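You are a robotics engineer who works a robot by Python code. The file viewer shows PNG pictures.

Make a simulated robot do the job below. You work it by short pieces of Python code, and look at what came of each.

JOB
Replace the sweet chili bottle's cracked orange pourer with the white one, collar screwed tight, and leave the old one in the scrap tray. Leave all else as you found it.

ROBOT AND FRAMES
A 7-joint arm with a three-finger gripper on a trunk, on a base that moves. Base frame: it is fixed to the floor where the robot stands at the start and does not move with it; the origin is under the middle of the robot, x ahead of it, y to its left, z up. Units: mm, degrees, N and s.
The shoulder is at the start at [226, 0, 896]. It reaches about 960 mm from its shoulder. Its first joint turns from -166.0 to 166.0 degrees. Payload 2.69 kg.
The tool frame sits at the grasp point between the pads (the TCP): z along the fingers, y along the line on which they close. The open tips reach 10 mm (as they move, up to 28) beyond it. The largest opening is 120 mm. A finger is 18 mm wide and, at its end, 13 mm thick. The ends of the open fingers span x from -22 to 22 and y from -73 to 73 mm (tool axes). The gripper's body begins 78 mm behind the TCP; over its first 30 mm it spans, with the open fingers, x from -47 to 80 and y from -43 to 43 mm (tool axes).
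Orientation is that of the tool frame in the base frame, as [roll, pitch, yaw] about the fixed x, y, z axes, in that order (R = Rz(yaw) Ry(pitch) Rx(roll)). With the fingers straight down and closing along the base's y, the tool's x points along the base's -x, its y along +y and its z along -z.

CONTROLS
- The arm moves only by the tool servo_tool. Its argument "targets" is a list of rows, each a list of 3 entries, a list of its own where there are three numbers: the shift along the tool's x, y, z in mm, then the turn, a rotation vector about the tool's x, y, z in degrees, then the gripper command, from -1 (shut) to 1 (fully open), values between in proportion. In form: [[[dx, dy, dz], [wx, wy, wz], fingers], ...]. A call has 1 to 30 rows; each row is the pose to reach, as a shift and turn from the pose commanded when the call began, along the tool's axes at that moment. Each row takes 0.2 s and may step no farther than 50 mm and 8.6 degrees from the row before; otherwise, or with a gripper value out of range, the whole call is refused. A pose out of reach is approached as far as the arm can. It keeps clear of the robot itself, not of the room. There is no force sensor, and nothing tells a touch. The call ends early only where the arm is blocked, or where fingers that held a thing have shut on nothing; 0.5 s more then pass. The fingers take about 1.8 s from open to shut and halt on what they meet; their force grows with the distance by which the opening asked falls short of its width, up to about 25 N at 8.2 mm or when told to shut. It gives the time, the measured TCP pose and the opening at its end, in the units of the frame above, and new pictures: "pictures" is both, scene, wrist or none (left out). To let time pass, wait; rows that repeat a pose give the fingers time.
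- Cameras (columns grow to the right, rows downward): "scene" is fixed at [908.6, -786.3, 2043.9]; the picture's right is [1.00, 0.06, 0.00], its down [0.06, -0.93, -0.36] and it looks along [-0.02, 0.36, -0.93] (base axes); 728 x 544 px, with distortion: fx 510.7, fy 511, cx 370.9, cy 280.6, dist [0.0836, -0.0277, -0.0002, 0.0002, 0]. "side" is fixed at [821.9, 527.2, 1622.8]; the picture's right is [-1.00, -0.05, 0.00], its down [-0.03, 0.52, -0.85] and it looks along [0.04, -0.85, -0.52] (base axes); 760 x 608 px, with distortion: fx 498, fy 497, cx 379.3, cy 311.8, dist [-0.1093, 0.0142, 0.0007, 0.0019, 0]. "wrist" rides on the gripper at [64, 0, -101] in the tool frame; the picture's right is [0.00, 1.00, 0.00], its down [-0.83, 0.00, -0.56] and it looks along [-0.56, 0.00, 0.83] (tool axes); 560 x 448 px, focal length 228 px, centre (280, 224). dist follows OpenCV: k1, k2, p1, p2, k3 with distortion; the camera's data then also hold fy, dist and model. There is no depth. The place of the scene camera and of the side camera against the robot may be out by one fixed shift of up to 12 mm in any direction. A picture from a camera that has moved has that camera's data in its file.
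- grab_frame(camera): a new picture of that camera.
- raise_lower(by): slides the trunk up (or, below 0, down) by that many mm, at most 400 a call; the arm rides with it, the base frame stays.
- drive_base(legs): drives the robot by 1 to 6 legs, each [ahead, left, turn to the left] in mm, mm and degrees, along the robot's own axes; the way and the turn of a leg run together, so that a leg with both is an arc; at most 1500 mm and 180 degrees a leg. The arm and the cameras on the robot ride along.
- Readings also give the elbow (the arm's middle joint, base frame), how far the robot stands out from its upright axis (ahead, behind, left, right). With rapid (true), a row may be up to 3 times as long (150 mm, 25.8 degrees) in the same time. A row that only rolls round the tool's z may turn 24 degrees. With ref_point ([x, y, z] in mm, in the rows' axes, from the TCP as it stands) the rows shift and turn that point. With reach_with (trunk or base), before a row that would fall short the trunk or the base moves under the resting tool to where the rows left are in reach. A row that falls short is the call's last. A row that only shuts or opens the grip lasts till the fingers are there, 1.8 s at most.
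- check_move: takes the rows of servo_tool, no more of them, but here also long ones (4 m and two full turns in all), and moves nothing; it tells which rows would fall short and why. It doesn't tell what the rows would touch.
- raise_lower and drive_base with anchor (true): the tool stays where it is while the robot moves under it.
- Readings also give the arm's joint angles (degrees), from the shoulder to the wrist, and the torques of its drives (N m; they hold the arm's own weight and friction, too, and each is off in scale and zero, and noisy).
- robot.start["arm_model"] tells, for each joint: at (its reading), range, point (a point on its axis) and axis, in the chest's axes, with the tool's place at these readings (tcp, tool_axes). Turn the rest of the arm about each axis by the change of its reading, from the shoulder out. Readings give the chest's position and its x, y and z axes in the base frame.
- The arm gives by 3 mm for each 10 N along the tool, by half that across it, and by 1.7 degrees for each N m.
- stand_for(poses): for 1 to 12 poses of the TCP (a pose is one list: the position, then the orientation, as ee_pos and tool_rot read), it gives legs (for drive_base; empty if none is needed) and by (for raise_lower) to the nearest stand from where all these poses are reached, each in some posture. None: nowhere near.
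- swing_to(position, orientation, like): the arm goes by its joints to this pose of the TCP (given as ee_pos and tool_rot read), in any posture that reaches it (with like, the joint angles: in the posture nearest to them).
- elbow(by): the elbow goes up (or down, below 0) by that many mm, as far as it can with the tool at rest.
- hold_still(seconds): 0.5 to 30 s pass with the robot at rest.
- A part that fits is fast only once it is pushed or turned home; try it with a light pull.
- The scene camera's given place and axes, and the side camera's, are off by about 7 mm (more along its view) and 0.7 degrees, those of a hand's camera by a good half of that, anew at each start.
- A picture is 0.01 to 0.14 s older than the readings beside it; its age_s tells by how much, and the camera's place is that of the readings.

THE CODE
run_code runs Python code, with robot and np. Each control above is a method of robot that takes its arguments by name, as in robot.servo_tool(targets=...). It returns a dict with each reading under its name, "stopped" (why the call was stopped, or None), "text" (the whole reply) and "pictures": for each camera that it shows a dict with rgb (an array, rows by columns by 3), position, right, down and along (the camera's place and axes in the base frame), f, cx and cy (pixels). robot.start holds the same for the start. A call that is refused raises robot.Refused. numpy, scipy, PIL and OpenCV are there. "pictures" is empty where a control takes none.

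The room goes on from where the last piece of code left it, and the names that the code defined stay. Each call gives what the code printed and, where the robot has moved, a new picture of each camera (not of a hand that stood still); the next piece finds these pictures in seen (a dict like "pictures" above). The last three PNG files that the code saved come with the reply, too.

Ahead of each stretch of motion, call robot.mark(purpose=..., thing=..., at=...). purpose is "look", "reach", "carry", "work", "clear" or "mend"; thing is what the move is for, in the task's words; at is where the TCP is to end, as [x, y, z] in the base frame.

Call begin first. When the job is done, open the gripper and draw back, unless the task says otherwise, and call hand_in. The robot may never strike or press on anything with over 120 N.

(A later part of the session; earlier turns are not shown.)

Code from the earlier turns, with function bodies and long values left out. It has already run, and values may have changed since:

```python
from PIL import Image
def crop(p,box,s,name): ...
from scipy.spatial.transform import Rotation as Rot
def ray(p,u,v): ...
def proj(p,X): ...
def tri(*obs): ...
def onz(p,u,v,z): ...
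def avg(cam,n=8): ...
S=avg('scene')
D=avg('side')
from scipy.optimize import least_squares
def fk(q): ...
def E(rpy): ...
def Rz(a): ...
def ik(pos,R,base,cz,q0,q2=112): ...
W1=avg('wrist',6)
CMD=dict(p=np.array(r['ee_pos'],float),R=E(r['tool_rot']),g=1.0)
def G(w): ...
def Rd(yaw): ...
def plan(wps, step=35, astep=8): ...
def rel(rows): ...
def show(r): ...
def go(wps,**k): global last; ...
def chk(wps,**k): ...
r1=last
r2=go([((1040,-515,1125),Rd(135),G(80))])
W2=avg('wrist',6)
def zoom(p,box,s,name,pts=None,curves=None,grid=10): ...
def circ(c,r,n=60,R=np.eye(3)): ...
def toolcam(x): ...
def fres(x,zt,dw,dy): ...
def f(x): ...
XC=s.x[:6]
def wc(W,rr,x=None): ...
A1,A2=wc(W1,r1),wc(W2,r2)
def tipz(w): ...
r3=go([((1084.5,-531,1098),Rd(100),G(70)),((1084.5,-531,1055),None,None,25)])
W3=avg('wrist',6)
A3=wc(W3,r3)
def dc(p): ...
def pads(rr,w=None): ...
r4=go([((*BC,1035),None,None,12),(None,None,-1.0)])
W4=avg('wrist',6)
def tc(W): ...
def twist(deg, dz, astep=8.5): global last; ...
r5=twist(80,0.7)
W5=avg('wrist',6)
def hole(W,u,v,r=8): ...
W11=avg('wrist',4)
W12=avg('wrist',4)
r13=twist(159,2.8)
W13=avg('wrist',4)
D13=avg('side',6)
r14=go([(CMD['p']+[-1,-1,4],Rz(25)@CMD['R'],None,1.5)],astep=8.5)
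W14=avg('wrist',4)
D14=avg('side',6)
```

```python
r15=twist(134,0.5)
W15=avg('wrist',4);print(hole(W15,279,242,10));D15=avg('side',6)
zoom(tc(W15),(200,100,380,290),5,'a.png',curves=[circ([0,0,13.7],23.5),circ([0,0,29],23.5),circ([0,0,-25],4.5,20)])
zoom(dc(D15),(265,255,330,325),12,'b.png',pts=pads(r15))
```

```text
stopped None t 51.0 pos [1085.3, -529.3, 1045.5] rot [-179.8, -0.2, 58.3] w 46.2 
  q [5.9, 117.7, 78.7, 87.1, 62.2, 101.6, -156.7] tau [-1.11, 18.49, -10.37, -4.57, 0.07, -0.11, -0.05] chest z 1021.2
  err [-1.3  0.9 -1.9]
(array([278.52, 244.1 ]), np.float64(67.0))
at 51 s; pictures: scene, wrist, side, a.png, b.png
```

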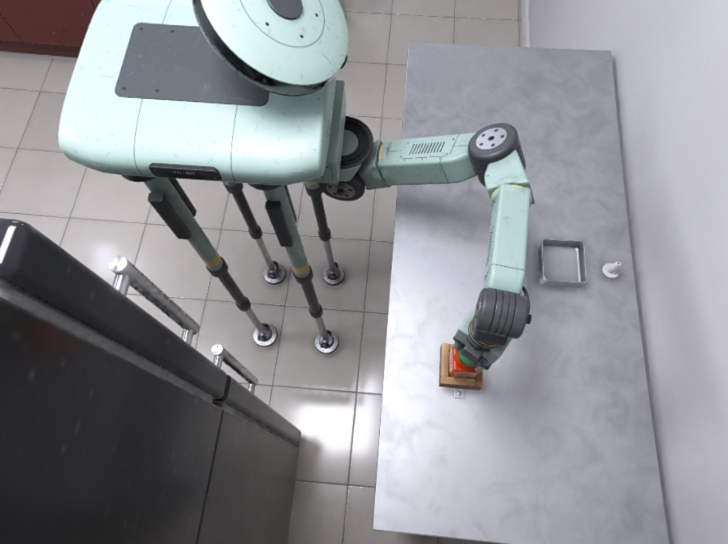

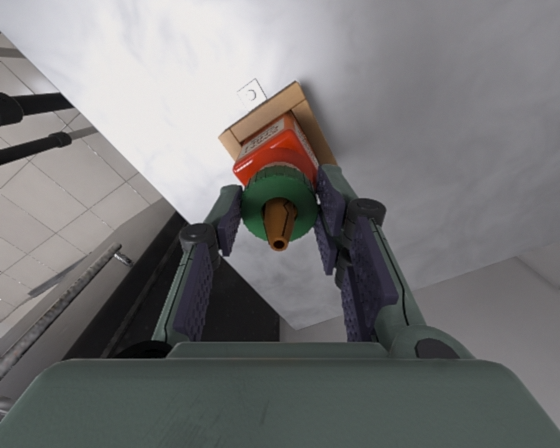

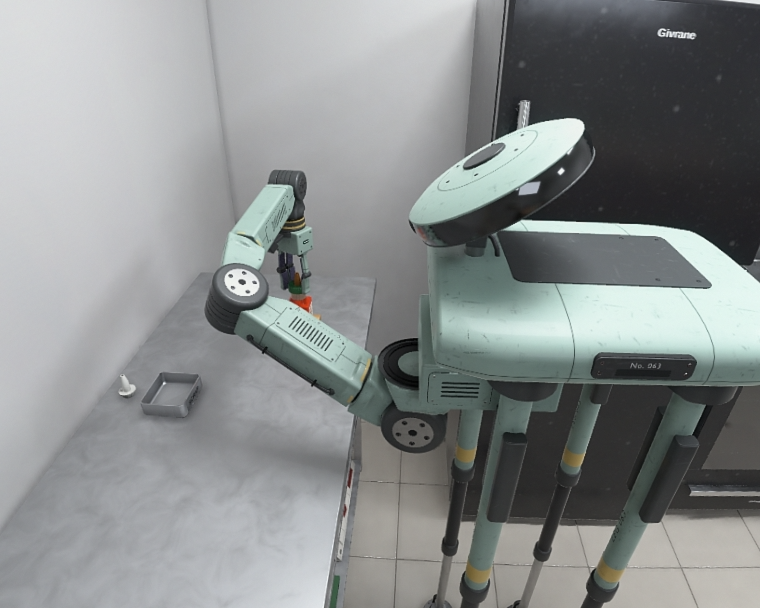

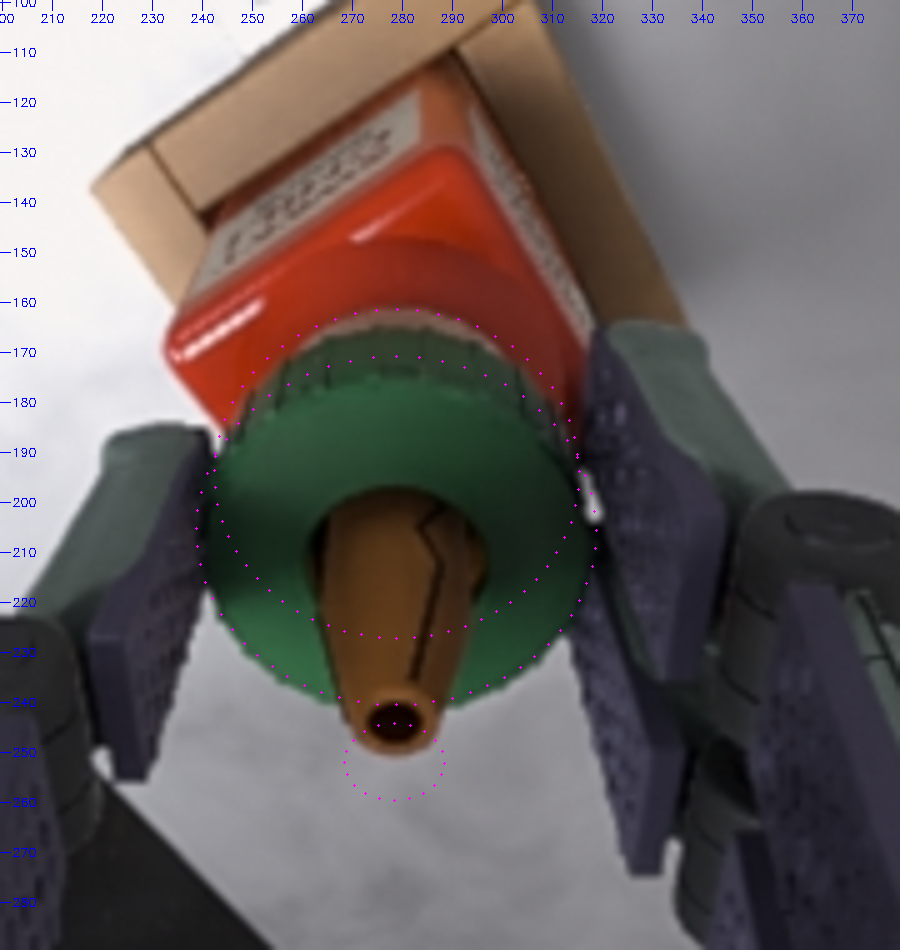

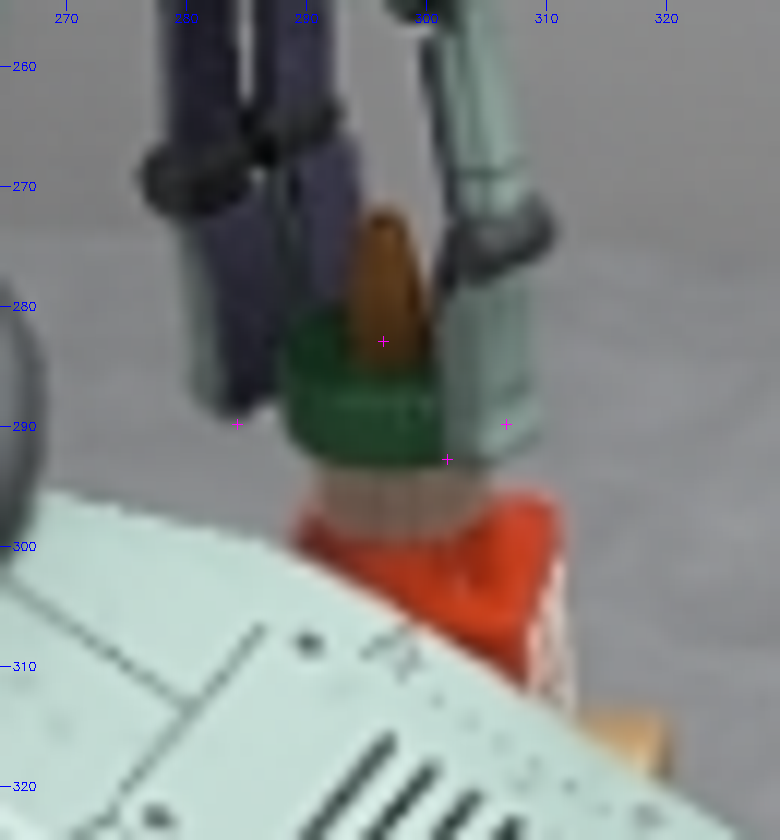

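```python
go([((1087.0,-529.8,1041.8),None,None,2.8),(None,None,G(62))])
twist(-318,0,23)
go([(None,None,-1.0)])
W16=avg('wrist',4);print(hole(W16,279,243,10))
r17=twist(159,4.8)
W17=avg('wrist',4);print(hole(W17,279,240,10));D17=avg('side',6)
zoom(tc(W17),(200,100,380,290),5,'a.png',curves=[circ([0,0,13.7],23.5),circ([0,0,29],23.5),circ([0,0,-25],4.5,20)])
zoom(dc(D17),(265,255,330,325),12,'b.png',pts=pads(r17))
```

```text
stopped None t 52.0 pos [1085.2, -529.5, 1042.6] rot [180.0, -0.1, 58.2] w 62.1 
  q [5.7, 117.5, 78.8, 87.9, 62.4, 101.0, -157.0] tau [-0.43, 16.49, -8.91, -4.25, -0.02, 0.05, -0.03] chest z 1021.3
  err [-1.8  0.3  0.8]
stopped None t 54.0 pos [1085.5, -529.0, 1042.7] rot [-179.9, 0.1, -101.3] w 62.1 
  q [7.8, 109.7, 71.3, 88.0, 70.0, 108.4, -0.9] tau [-1.07, 17.02, -9.59, -2.71, 0.01, 0.0, -0.02] chest z 1021.2
stopped None t 55.8 pos [1086.1, -528.5, 1040.9] rot [-179.9, 0.1, 100.0] w 62.1 
  q [8.2, 108.8, 70.3, 87.7, 70.8, 109.3, 157.7] tau [-0.15, 18.05, -8.92, -2.85, -0.01, 0.07, -0.06] chest z 1019.0
  err [-0.9  1.3 -0.9]
stopped None t 57.0 pos [1086.1, -528.1, 1041.2] rot [-179.9, 0.1, 100.0] w 45.8 
  q [8.2, 108.8, 70.2, 87.7, 70.9, 109.3, 157.8] tau [-0.34, 17.04, -9.33, -2.55, -0.21, -0.06, -0.02] chest z 1019.0
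  err [-0.9  1.7 -0.6]
(array([277.9 , 241.22]), np.float64(80.5))
stopped None t 61.2 pos [1085.5, -527.8, 1046.6] rot [179.8, -0.1, -100.7] w 45.8 
  q [6.1, 115.9, 76.7, 87.2, 63.9, 103.2, 1.6] tau [-0.19, 17.44, -9.23, -3.43, -0.11, -0.04, 0.0] chest z 1020.8
  err [-1.5  2.   0. ]
(array([279.01, 235.07]), np.float64(233.7))
at 61 s; pictures: scene, wrist, side, a.png, b.png
```

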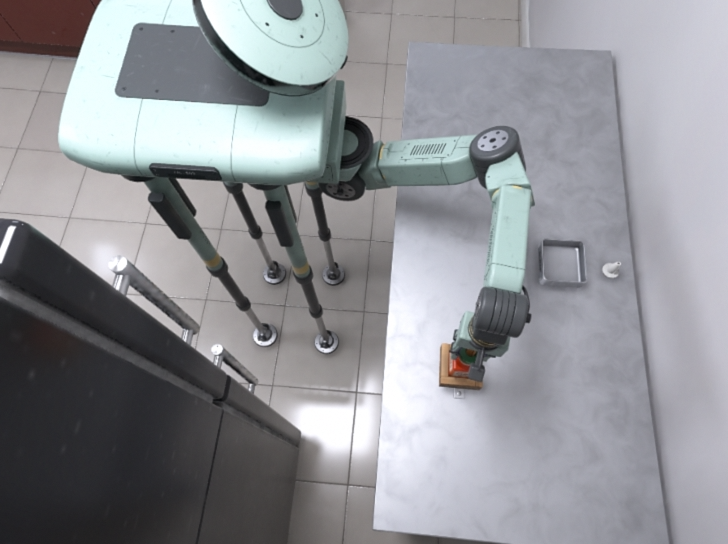

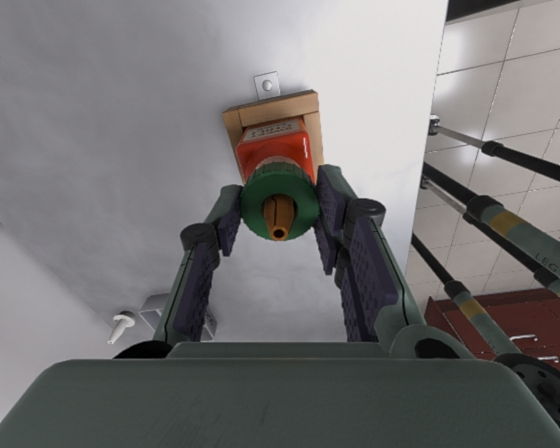

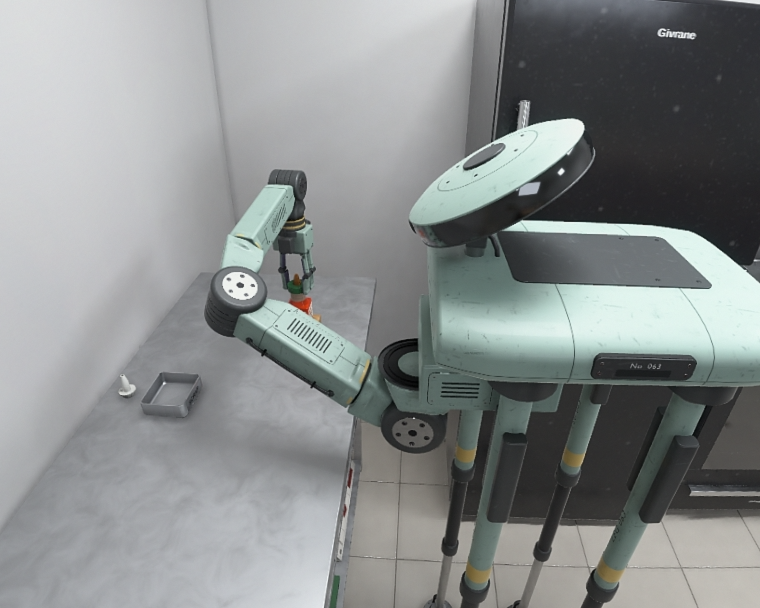

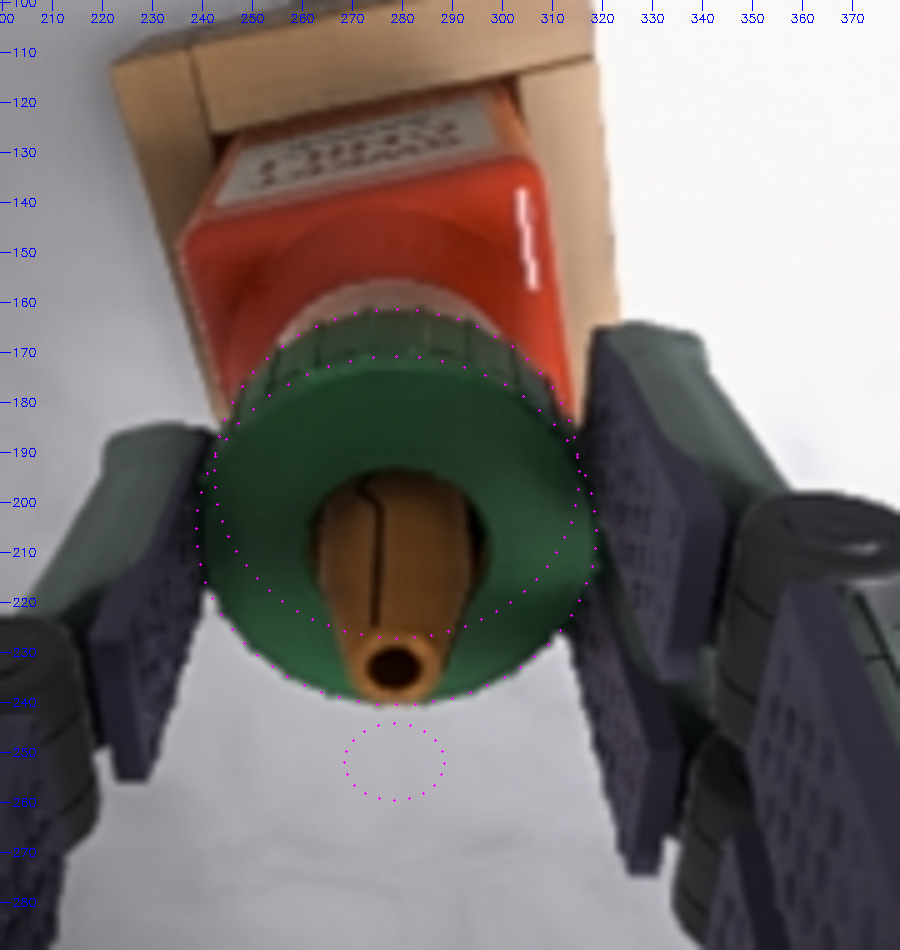

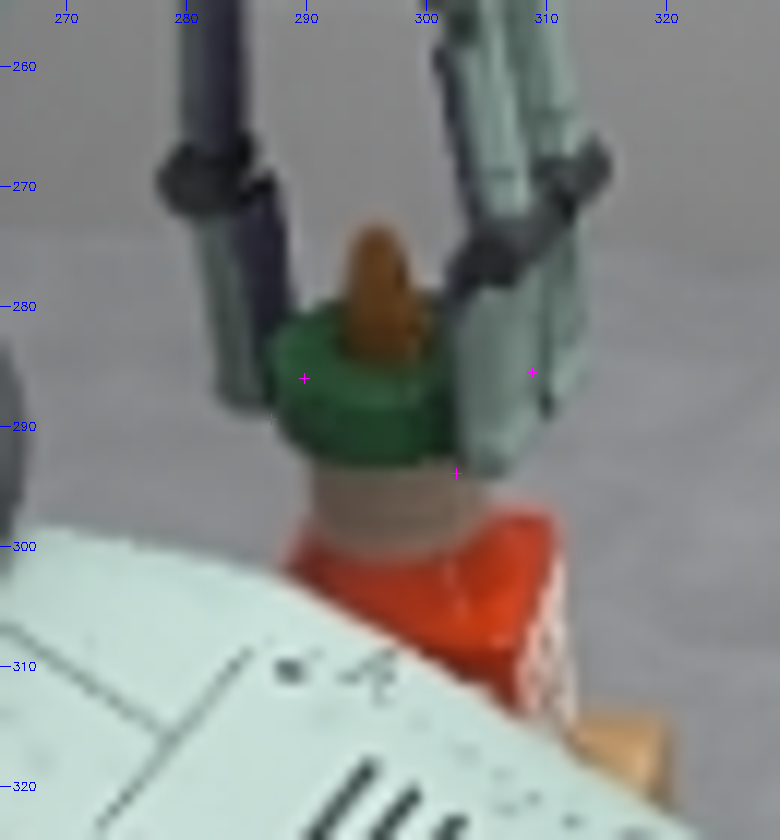

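```python
robot.mark(purpose='carry',thing='collar (set aside on the table)',at=[1215,-490,911])
r18=go([((1087.0,-529.8,1058),None,None,6),((1087.0,-529.8,1102),None,None,15)])
W18=avg('wrist',4);D18=avg('side',6);S18=avg('scene',6)
zoom(dc(D18),(265,245,330,325),12,'a.png',pts=pads(r18))
zoom(tc(W18),(220,60,340,250),5,'b.png')
A5,A4,A14,A17=wc(W5,r5),wc(W4,r4),wc(W14,r14),wc(W17,r17)
def tile(items,s,name,half=20):
    ims=[]
    for p,u,v in items:
        zoom(p,(int(u)-half,int(v)-half,int(u)+half,int(v)+half),s,'/tmp/t.jpg',grid=5);ims.append(np.array(Image.open('/tmp/t.jpg')))
    while len(ims)%3: ims.append(0*ims[0])
    Image.fromarray(np.vstack([np.hstack(ims[i:i+3]) for i in range(0,len(ims),3)])).save(name)
tile([(A5,331,146),(A4,290,88),(A3,293,85),(A5,226,146),(A14,294,87),(A17,267,85)],10,'c.png')
```

```text
stopped None t 62.6 pos [1084.6, -530.4, 1100.4] rot [179.7, 0.0, -101.1] w 45.8 
  q [8.6, 119.8, 74.8, 79.8, 61.6, 108.2, 4.1] tau [-0.62, 16.71, -8.17, -3.76, 0.0, -0.14, -0.06] chest z 1020.8
  err [-2.4 -0.6 -1.6]
at 63 s; pictures: scene, wrist, side, a.png, b.png, c.png
```

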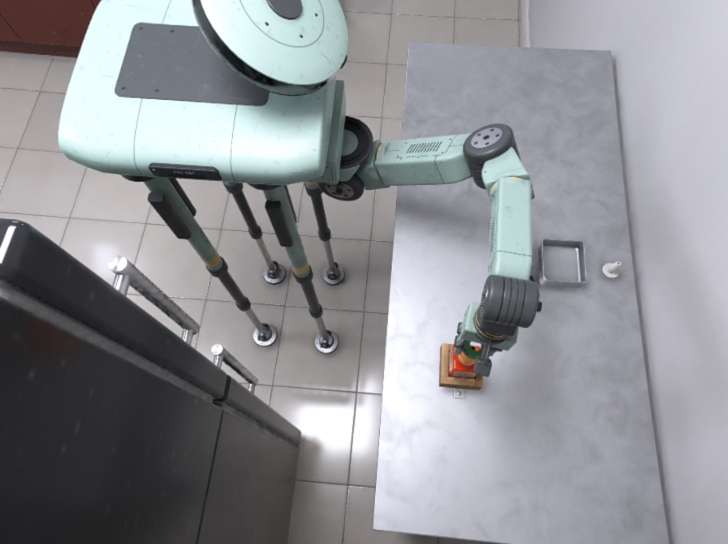

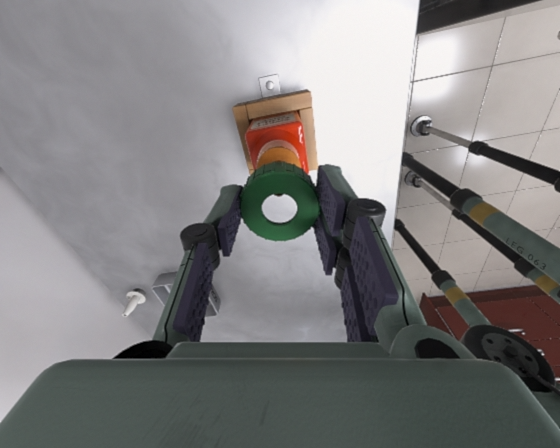

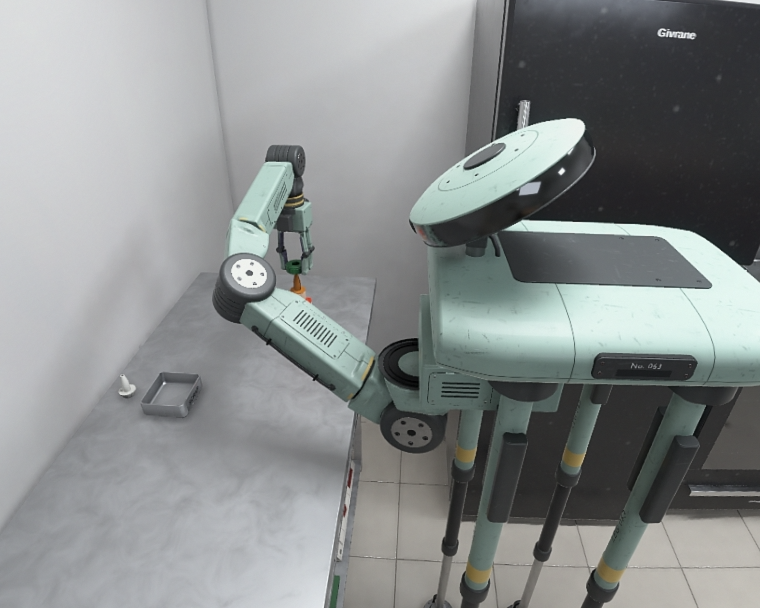

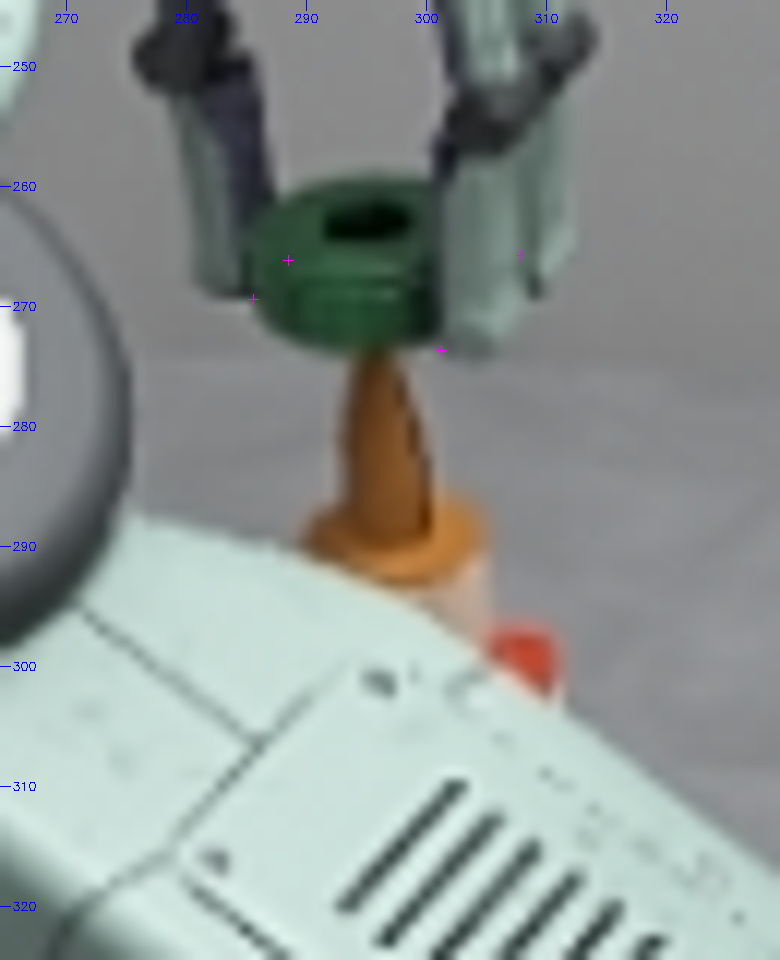

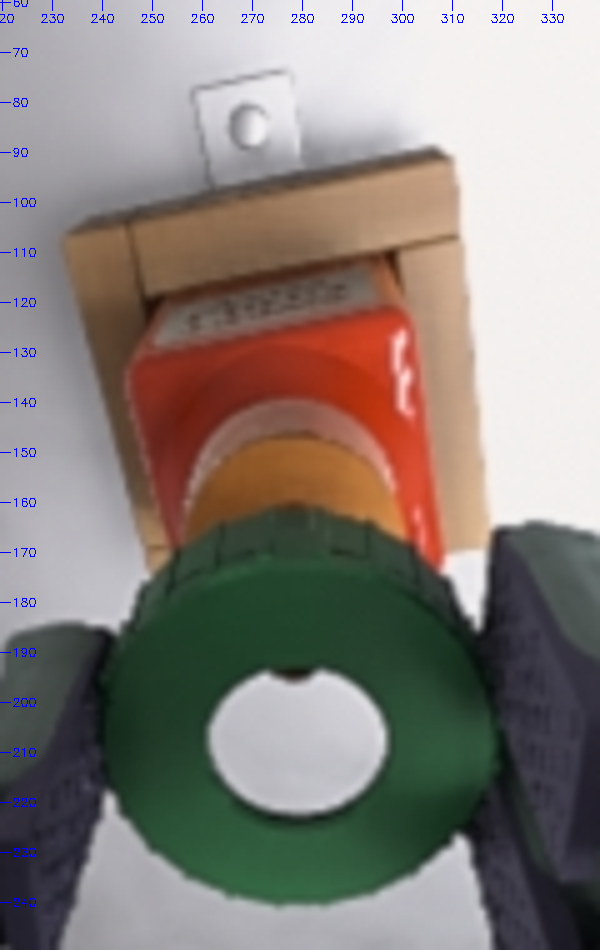

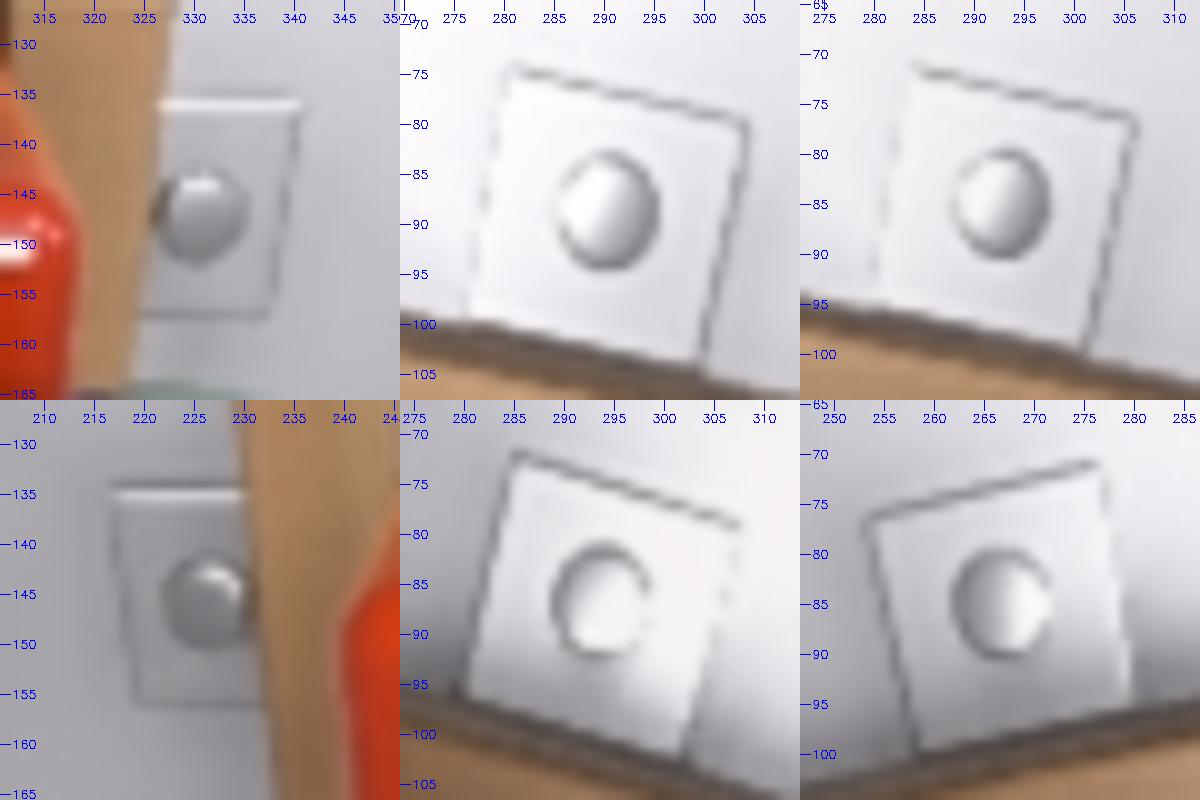

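```python
A18=wc(W18,r18)
tile([(A18,133,303),(A17,121,327),(A14,20,260),(A2,540,203),(A14,60,265),(A14,115,265)],10,'a.png')
views={'1':(W1,r1),'2':(W2,r2),'3':(W3,r3),'4':(W4,r4),'5':(W5,r5),'14':(W14,r14),'17':(W17,r17),'18':(W18,r18)}
OBS={'sp':[('1',266.8,246),('2',320.8,132.5),('3',292.8,85),('4',290.4,88.6),('5',330.6,146.9),('S',459.5,342.1),('D',297.2,347.2)],
 'sm':[('5',226.4,145.7),('14',293.7,86.7),('17',266.6,85),('18',269.4,84.7),('S',458.5,393)],
 'ot':[('1',226.8,314.5),('2',301,221.7),('3',285.7,224.7),('S',473.1,347.9),('D',295.6,273.8)],
 'tc':[('1',54,170),('2',93,221),('S',373,529),('D',376,278.5)],
 'wt':[('S',618.2,262.8),('D',121.9,374.9)],
 'wf':[('S',610.3,269.9),('D',126.7,389.2)]}
X0={'sp':[1086,-473,886],'sm':[1086,-585,886],'ot':[1086,-529,1059],'tc':[915,-862,881],'wt':[1440,-275,935],'wf':[1440,-275,895]}
def pert(p,x):
    o=dict(p);Rr=Rot.from_rotvec(np.radians(x[3:])).as_matrix();o['position']=p['position']+x[:3]
    for k in('right','down','along'):o[k]=Rr@p[k]
    return o
def BA():
    vk=list(views);pk=list(OBS)
    def cams(x):
        c={'S':pert(S,x[10:16]),'D':pert(D,x[16:22])}
        for i,k in enumerate(vk): c[k]=pert(wc(*views[k],x[:6]),x[22+6*i:28+6*i])
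        return c
    n0=22+6*len(vk)
    def f(x):
        c=cams(x);res=[fres(x,x[6:8],x[8],x[9]),x[:3]/3,x[3:6]/.35,[(x[6]-10)/.4,x[8]/.3,x[9]/.3],x[10:22]/np.tile([10,10,10,.5,.5,.5],2),x[22:n0]/np.tile([.7,.7,.7,.15,.15,.15],len(vk))]
        for j,k in enumerate(pk):
            for cn,u,v in OBS[k]: res.append((proj(c[cn],x[n0+3*j:n0+3*j+3])[0]-[u,v])/(1. if k=='tc' else .35))
        return np.concatenate(res)
    x0=np.r_[XC,10,23.6,np.zeros(n0-8),np.ravel([X0[k] for k in pk])]
    s=least_squares(f,x0);sd=np.sqrt(np.diag(np.linalg.inv(s.jac.T@s.jac)))
    np.set_printoptions(suppress=True)
    print('chi2',2*s.cost,len(s.fun)-len(x0),s.x[:22].round(2))
    out={}
    for j,k in enumerate(pk): out[k]=s.x[n0+3*j:n0+3*j+3];print(k,out[k].round(1),sd[n0+3*j:n0+3*j+3].round(1))
    return s.x,cams(s.x),out
xb,CAM,PTS=BA()
```

```text
chi2 24.165133948656077 55 [  2.28  -0.03  -1.76  -0.05   0.27  -0.24   9.99  23.73   0.03   0.11
   0.23   1.51 -11.51   0.21   0.21   0.38   2.58  -2.38 -13.81   0.32
   0.     0.34]
sp [1086.6 -471.8  882. ] [0.6 0.6 1.9]
sm [1085.8 -586.4  882.3] [0.5 0.6 2.6]
ot [1086.2 -529.2 1058.1] [0.6 0.6 1.2]
tc [ 914.9 -866.7  873.5] [1.4 2.7 3.2]
wt [1438.3 -271.3  934. ] [2.7 2.3 3.4]
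wf [1438.7 -271.5  892.5] [2.7 2.3 3.6]
at 63 s; pictures: a.png
```

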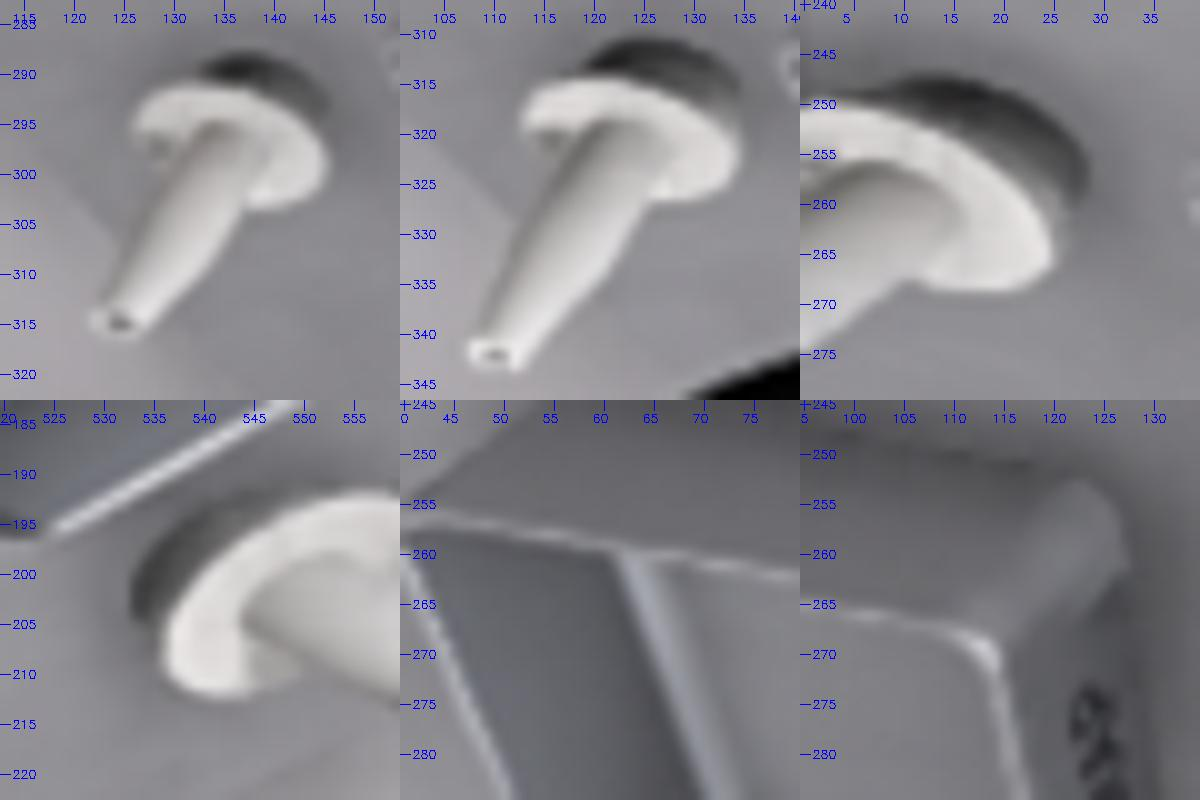

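```python
OBS['wt']+=[('18',124.4,314.8),('17',110.1,342)]
xb,CAM,PTS=BA()
CP=np.array([1220,-490.])
r19=go([((1135,-516,1102),Rd(250),None),((1190,-499,1065),Rd(238),None),((1215,-491,1000),Rd(226),None),((*CP,925),Rd(220),None,28)])
W19=avg('wrist',4);D19=avg('side',6);S19=avg('scene',6)
def cS(p): o=dict(CAM['S']);o['rgb']=p['rgb'];return o
def cD(p): o=dict(CAM['D']);o['rgb']=p['rgb'];return o
XC=xb[:6];TC=toolcam(XC)
A19=wc(W19,r19)
zoom(A19,(0,0,560,448),2,'a.png',pts=[PTS['sp'],PTS['sm'],PTS['wt']],grid=50)
zoom(cD(D19),(200,280,330,380),7,'b.png',pts=pads(r19))
```

```text
chi2 54.659598961247234 59 [  2.43   0.32  -1.8    0.06   0.22  -0.18   9.99  23.73   0.03   0.15
   3.28   1.52 -11.8    0.15   0.27   0.8    1.41  -2.53 -15.01   0.21
   0.23   0.55]
sp [1086.4 -471.8  882.3] [0.6 0.6 1.8]
sm [1086.  -586.5  881.9] [0.5 0.6 2.5]
ot [1086.3 -529.  1058.2] [0.6 0.6 1.2]
tc [ 915.6 -867.6  873.9] [1.4 2.5 3. ]
wt [1435.8 -268.5  933.3] [2.1 1.8 2. ]
wf [1436.3 -269.   892. ] [2.2 1.9 2.5]
stopped None t 65.1 pos [1219.2, -488.0, 924.8] rot [-180.0, -0.1, -140.0] w 45.8 
  q [-1.3, 101.3, 81.7, 83.9, 79.5, 99.3, 56.0] tau [0.15, 20.07, -9.91, -1.8, -0.14, 0.01, -0.02] chest z 1020.8
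  err [-0.8  2.  -0.2]
at 65 s; pictures: scene, wrist, side, a.png, b.png
```

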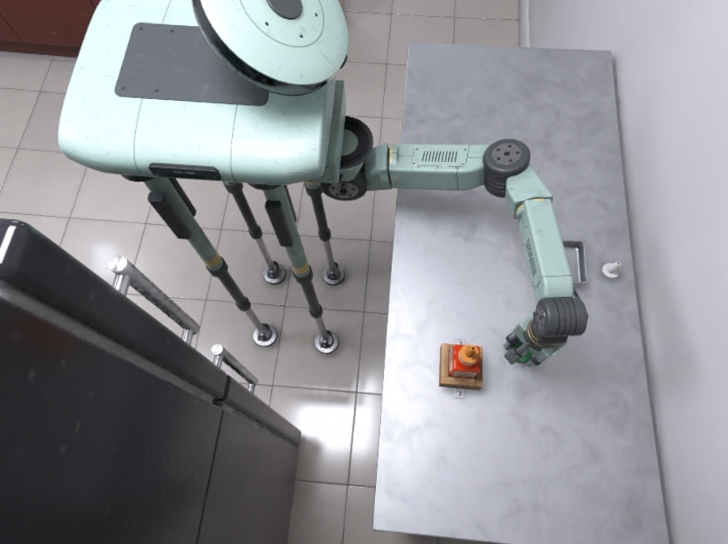

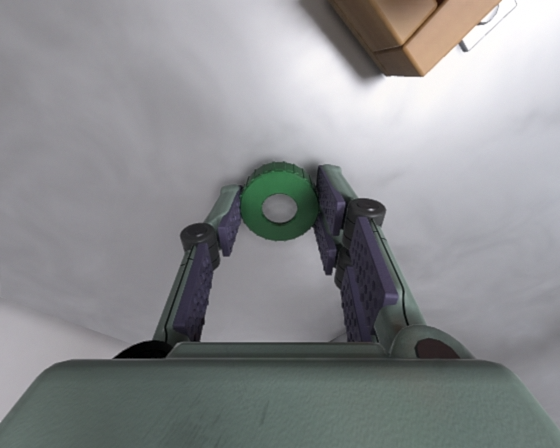

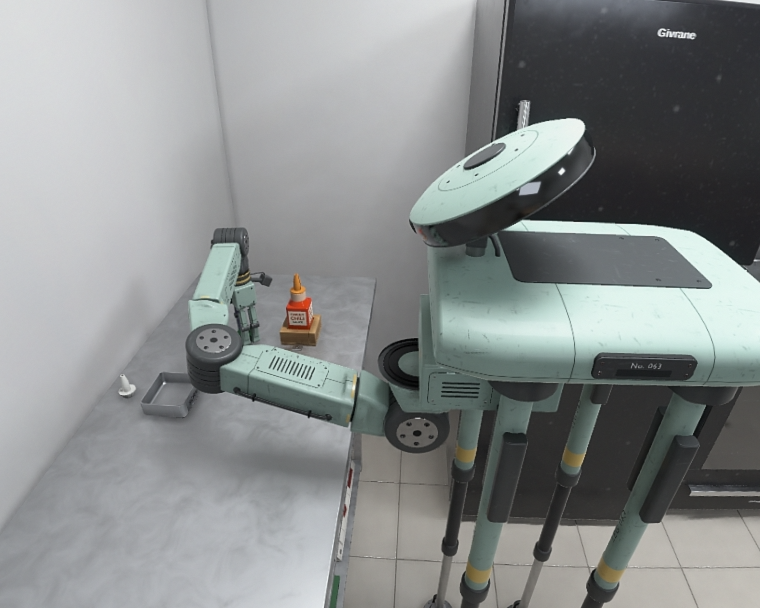

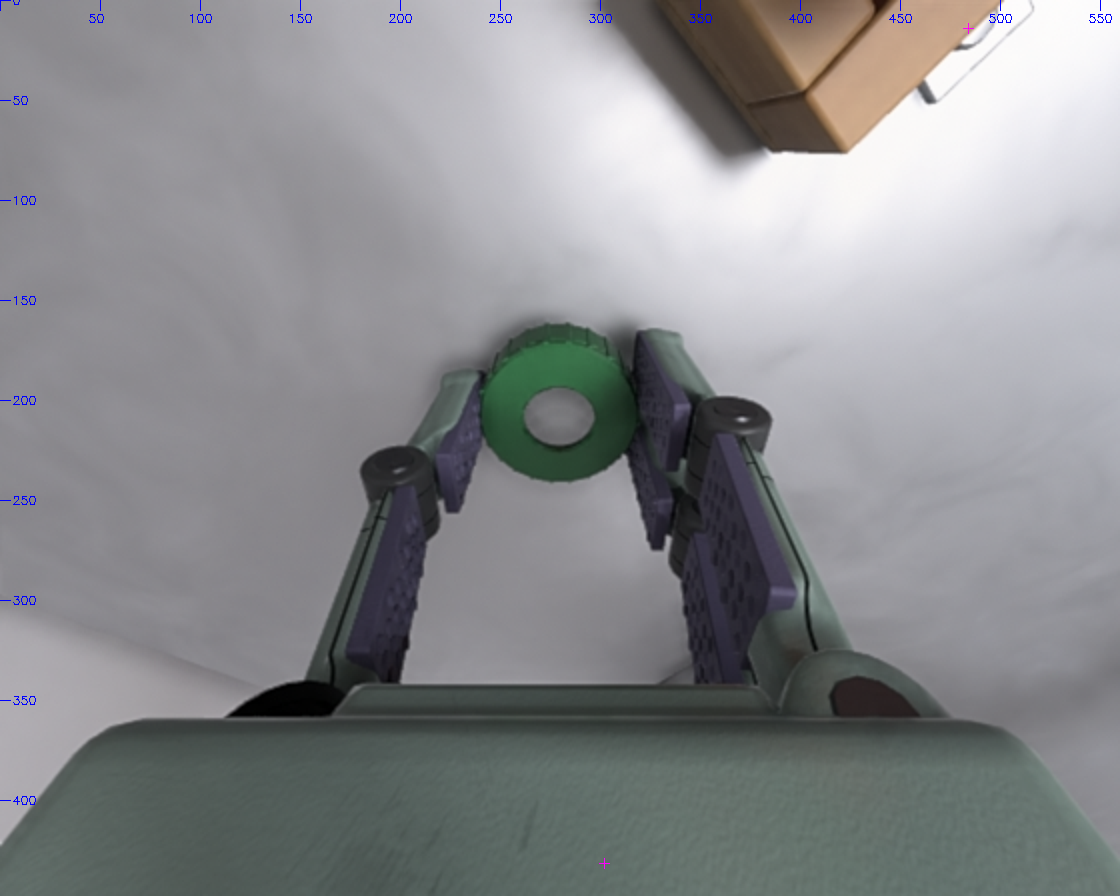

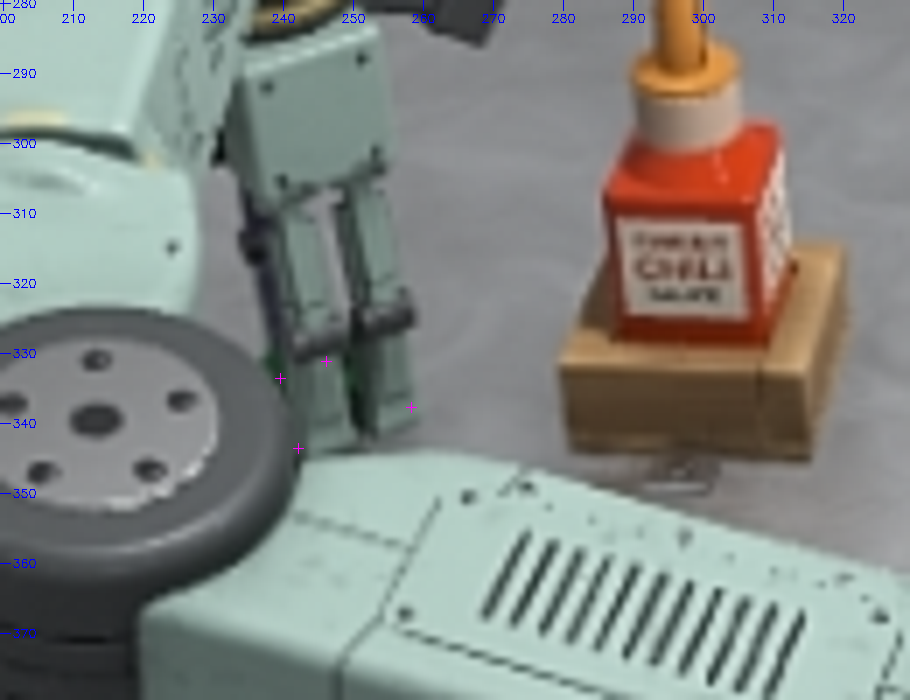

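```python
views['19']=(W19,r19)
OBS['p1']=[('19',467,50.7),('4',304.3,79.8),('3',306,76.3),('5',337.4,157.2),('2',331,133.7)];X0['p1']=[1096,-462,881]
OBS['p2']=[('19',516.5,4),('4',280.5,74.3),('3',283.8,71),('5',340.7,135.8),('2',321,121.7)];X0['p2']=[1076,-462,881]
xb,CAM,PTS=BA()
zoom(A19,(360,0,530,90),7,'a.png')
```

```text
chi2 59.81241127583808 73 [  2.38   0.44  -1.68   0.09   0.21  -0.15   9.99  23.69   0.02   0.1
   3.09   1.35 -12.37   0.16   0.26   0.78   1.74  -2.82 -15.5    0.19
   0.22   0.53]
sp [1086.4 -472.1  882.5] [0.5 0.5 1.4]
sm [1086.  -586.5  882. ] [0.5 0.5 2.5]
ot [1086.3 -529.3 1058.2] [0.5 0.6 1. ]
tc [ 915.4 -867.5  874.5] [1.4 2.4 2.8]
wt [1435.6 -268.9  933.5] [1.9 1.7 1.8]
wf [1436.2 -269.4  892.2] [2.1 1.8 2.3]
p1 [1098.1 -462.6  881.2] [0.5 0.5 1.3]
p2 [1075.  -462.4  881.7] [0.5 0.5 1.3]
at 65 s; pictures: a.png
```

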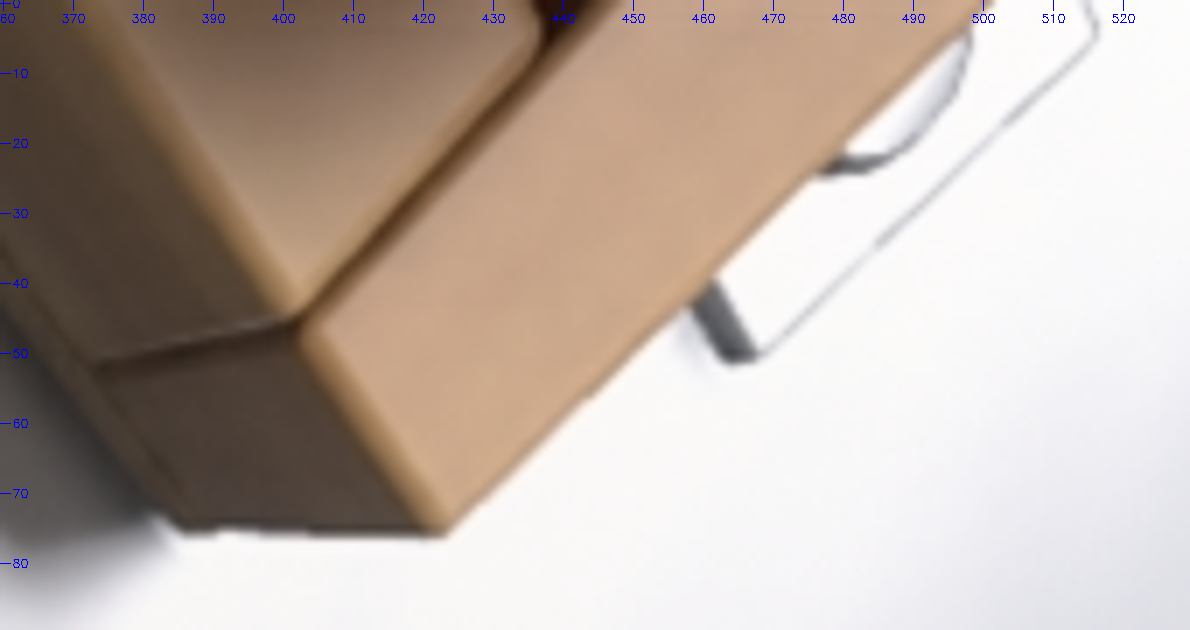

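```python
XC=xb[:6];TC=toolcam(XC)
r20=go([((*CP,912),None,None,7),((*CP,906.3),None,None,3)])
W20=avg('wrist',4);S20=avg('scene',6)
zoom(tc(W20),(200,120,380,290),5,'a.png',curves=[circ([0,0,13.7],23.5),circ([0,0,29],23.5)])
zoom(cS(S20),(490,320,560,380),12,'b.png',pts=pads(r20))
```

```text
stopped None t 66.2 pos [1219.2, -486.7, 910.2] rot [179.9, 0.0, -140.0] w 45.8 
  q [-1.6, 100.1, 82.7, 85.1, 80.4, 98.1, 55.4] tau [-0.54, 18.94, -9.55, -1.09, -0.17, -0.17, -0.07] chest z 1020.8
  err [-0.8  3.3  3.9]
at 66 s; pictures: scene, wrist, side, a.png, b.png
```

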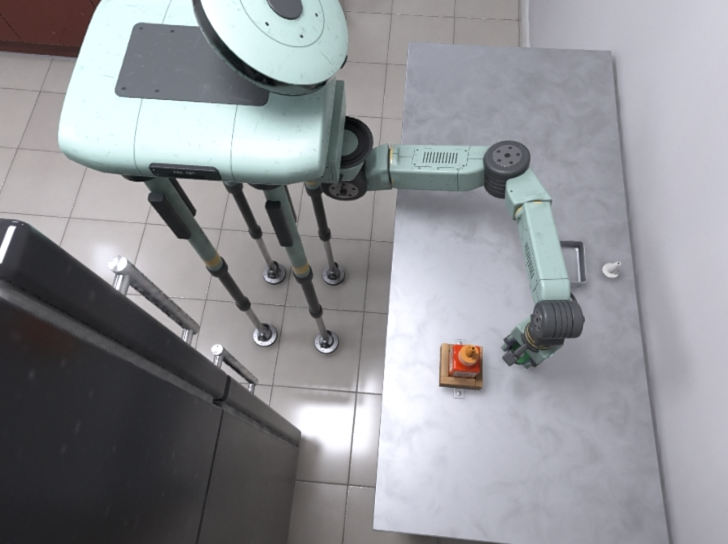

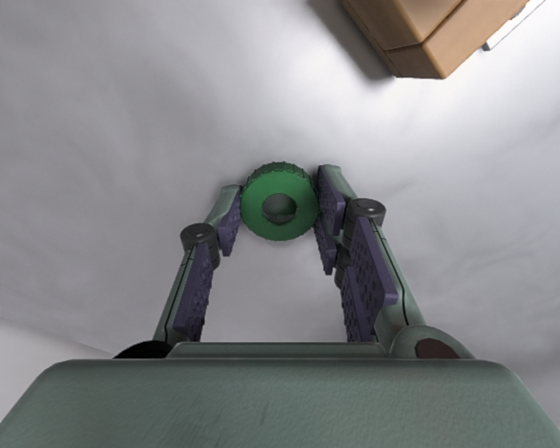

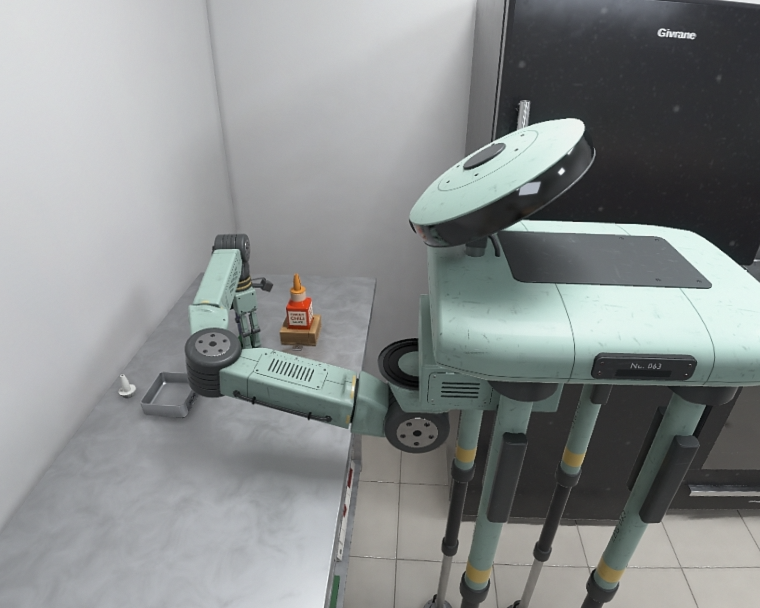

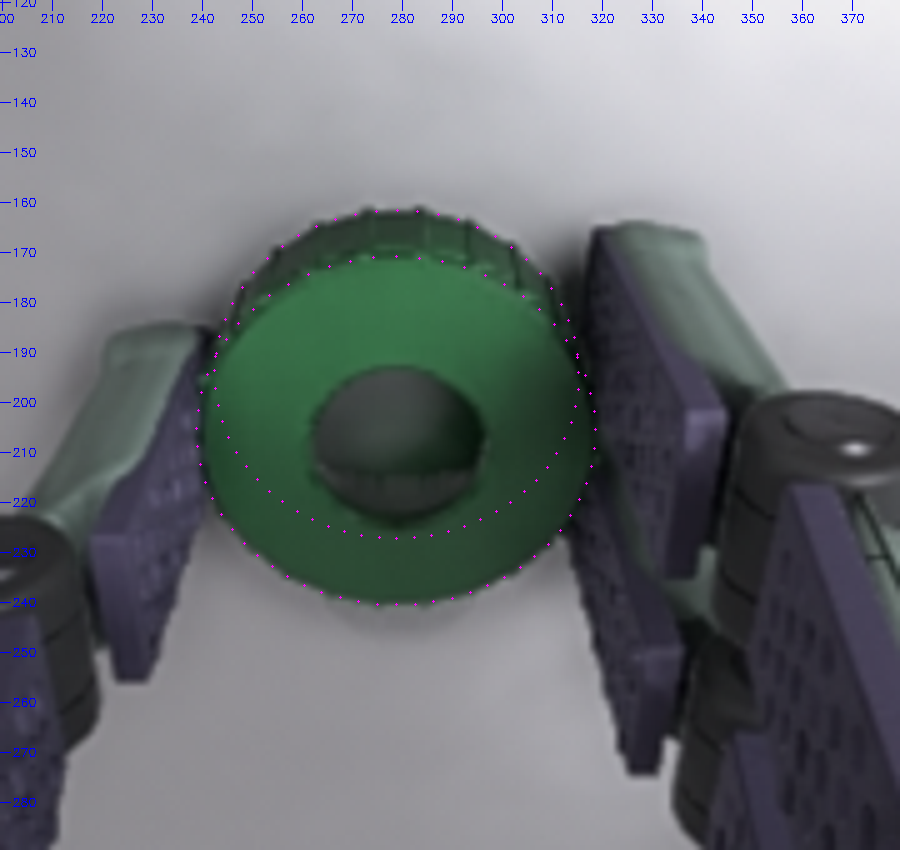

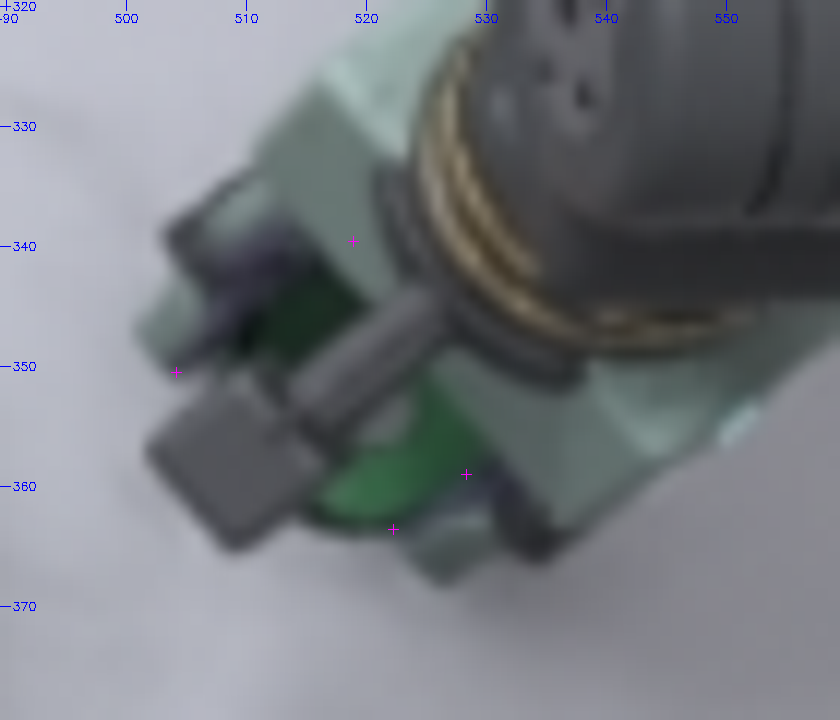

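```python
robot.mark(purpose='clear',thing='collar',at=[1220,-490,950])
r21=go([(None,None,G(62)),((*CP,950),None,None,22)])
W21=avg('wrist',4)
robot.mark(purpose='reach',thing='cracked orange pourer',at=[1087,-530,1048])
r22=go([((1212,-493,1020),Rd(214),G(42)),((1180,-503,1080),Rd(204),None),((1130,-518,1103),Rd(194),None),((1087.5,-530,1100),Rd(188),None,25),((1087.5,-530,1072),None,None,15)])
W22=avg('wrist',4);S22=avg('scene',6);D22=avg('side',6)
A22=wc(W22,r22)
zoom(tc(W22),(220,120,340,260),7,'a.png',curves=[circ([0,0,14],4.7,20),circ([0,0,55],19)])
zoom(tc(W21),(220,120,340,260),7,'b.png',curves=[circ([0,0,55],23.5)])
```

```text
stopped None t 67.7 pos [1218.5, -487.5, 950.9] rot [-180.0, 0.0, -140.0] w 62.1 
  q [-1.0, 103.3, 80.2, 82.6, 77.8, 101.2, 56.2] tau [-0.35, 19.59, -9.72, -1.91, -0.09, 0.04, -0.07] chest z 1020.8
  err [-1.5  2.5  0.9]
stopped None t 70.3 pos [1088.2, -529.4, 1073.6] rot [179.9, 0.0, -171.8] w 41.8 
  q [9.0, 111.9, 69.7, 83.9, 68.8, 111.1, 71.2] tau [-0.83, 17.63, -9.19, -3.11, -0.18, -0.03, -0.04] chest z 1021.1
  err [0.7 0.6 1.6]
at 70 s; pictures: scene, wrist, side, a.png, b.png
```

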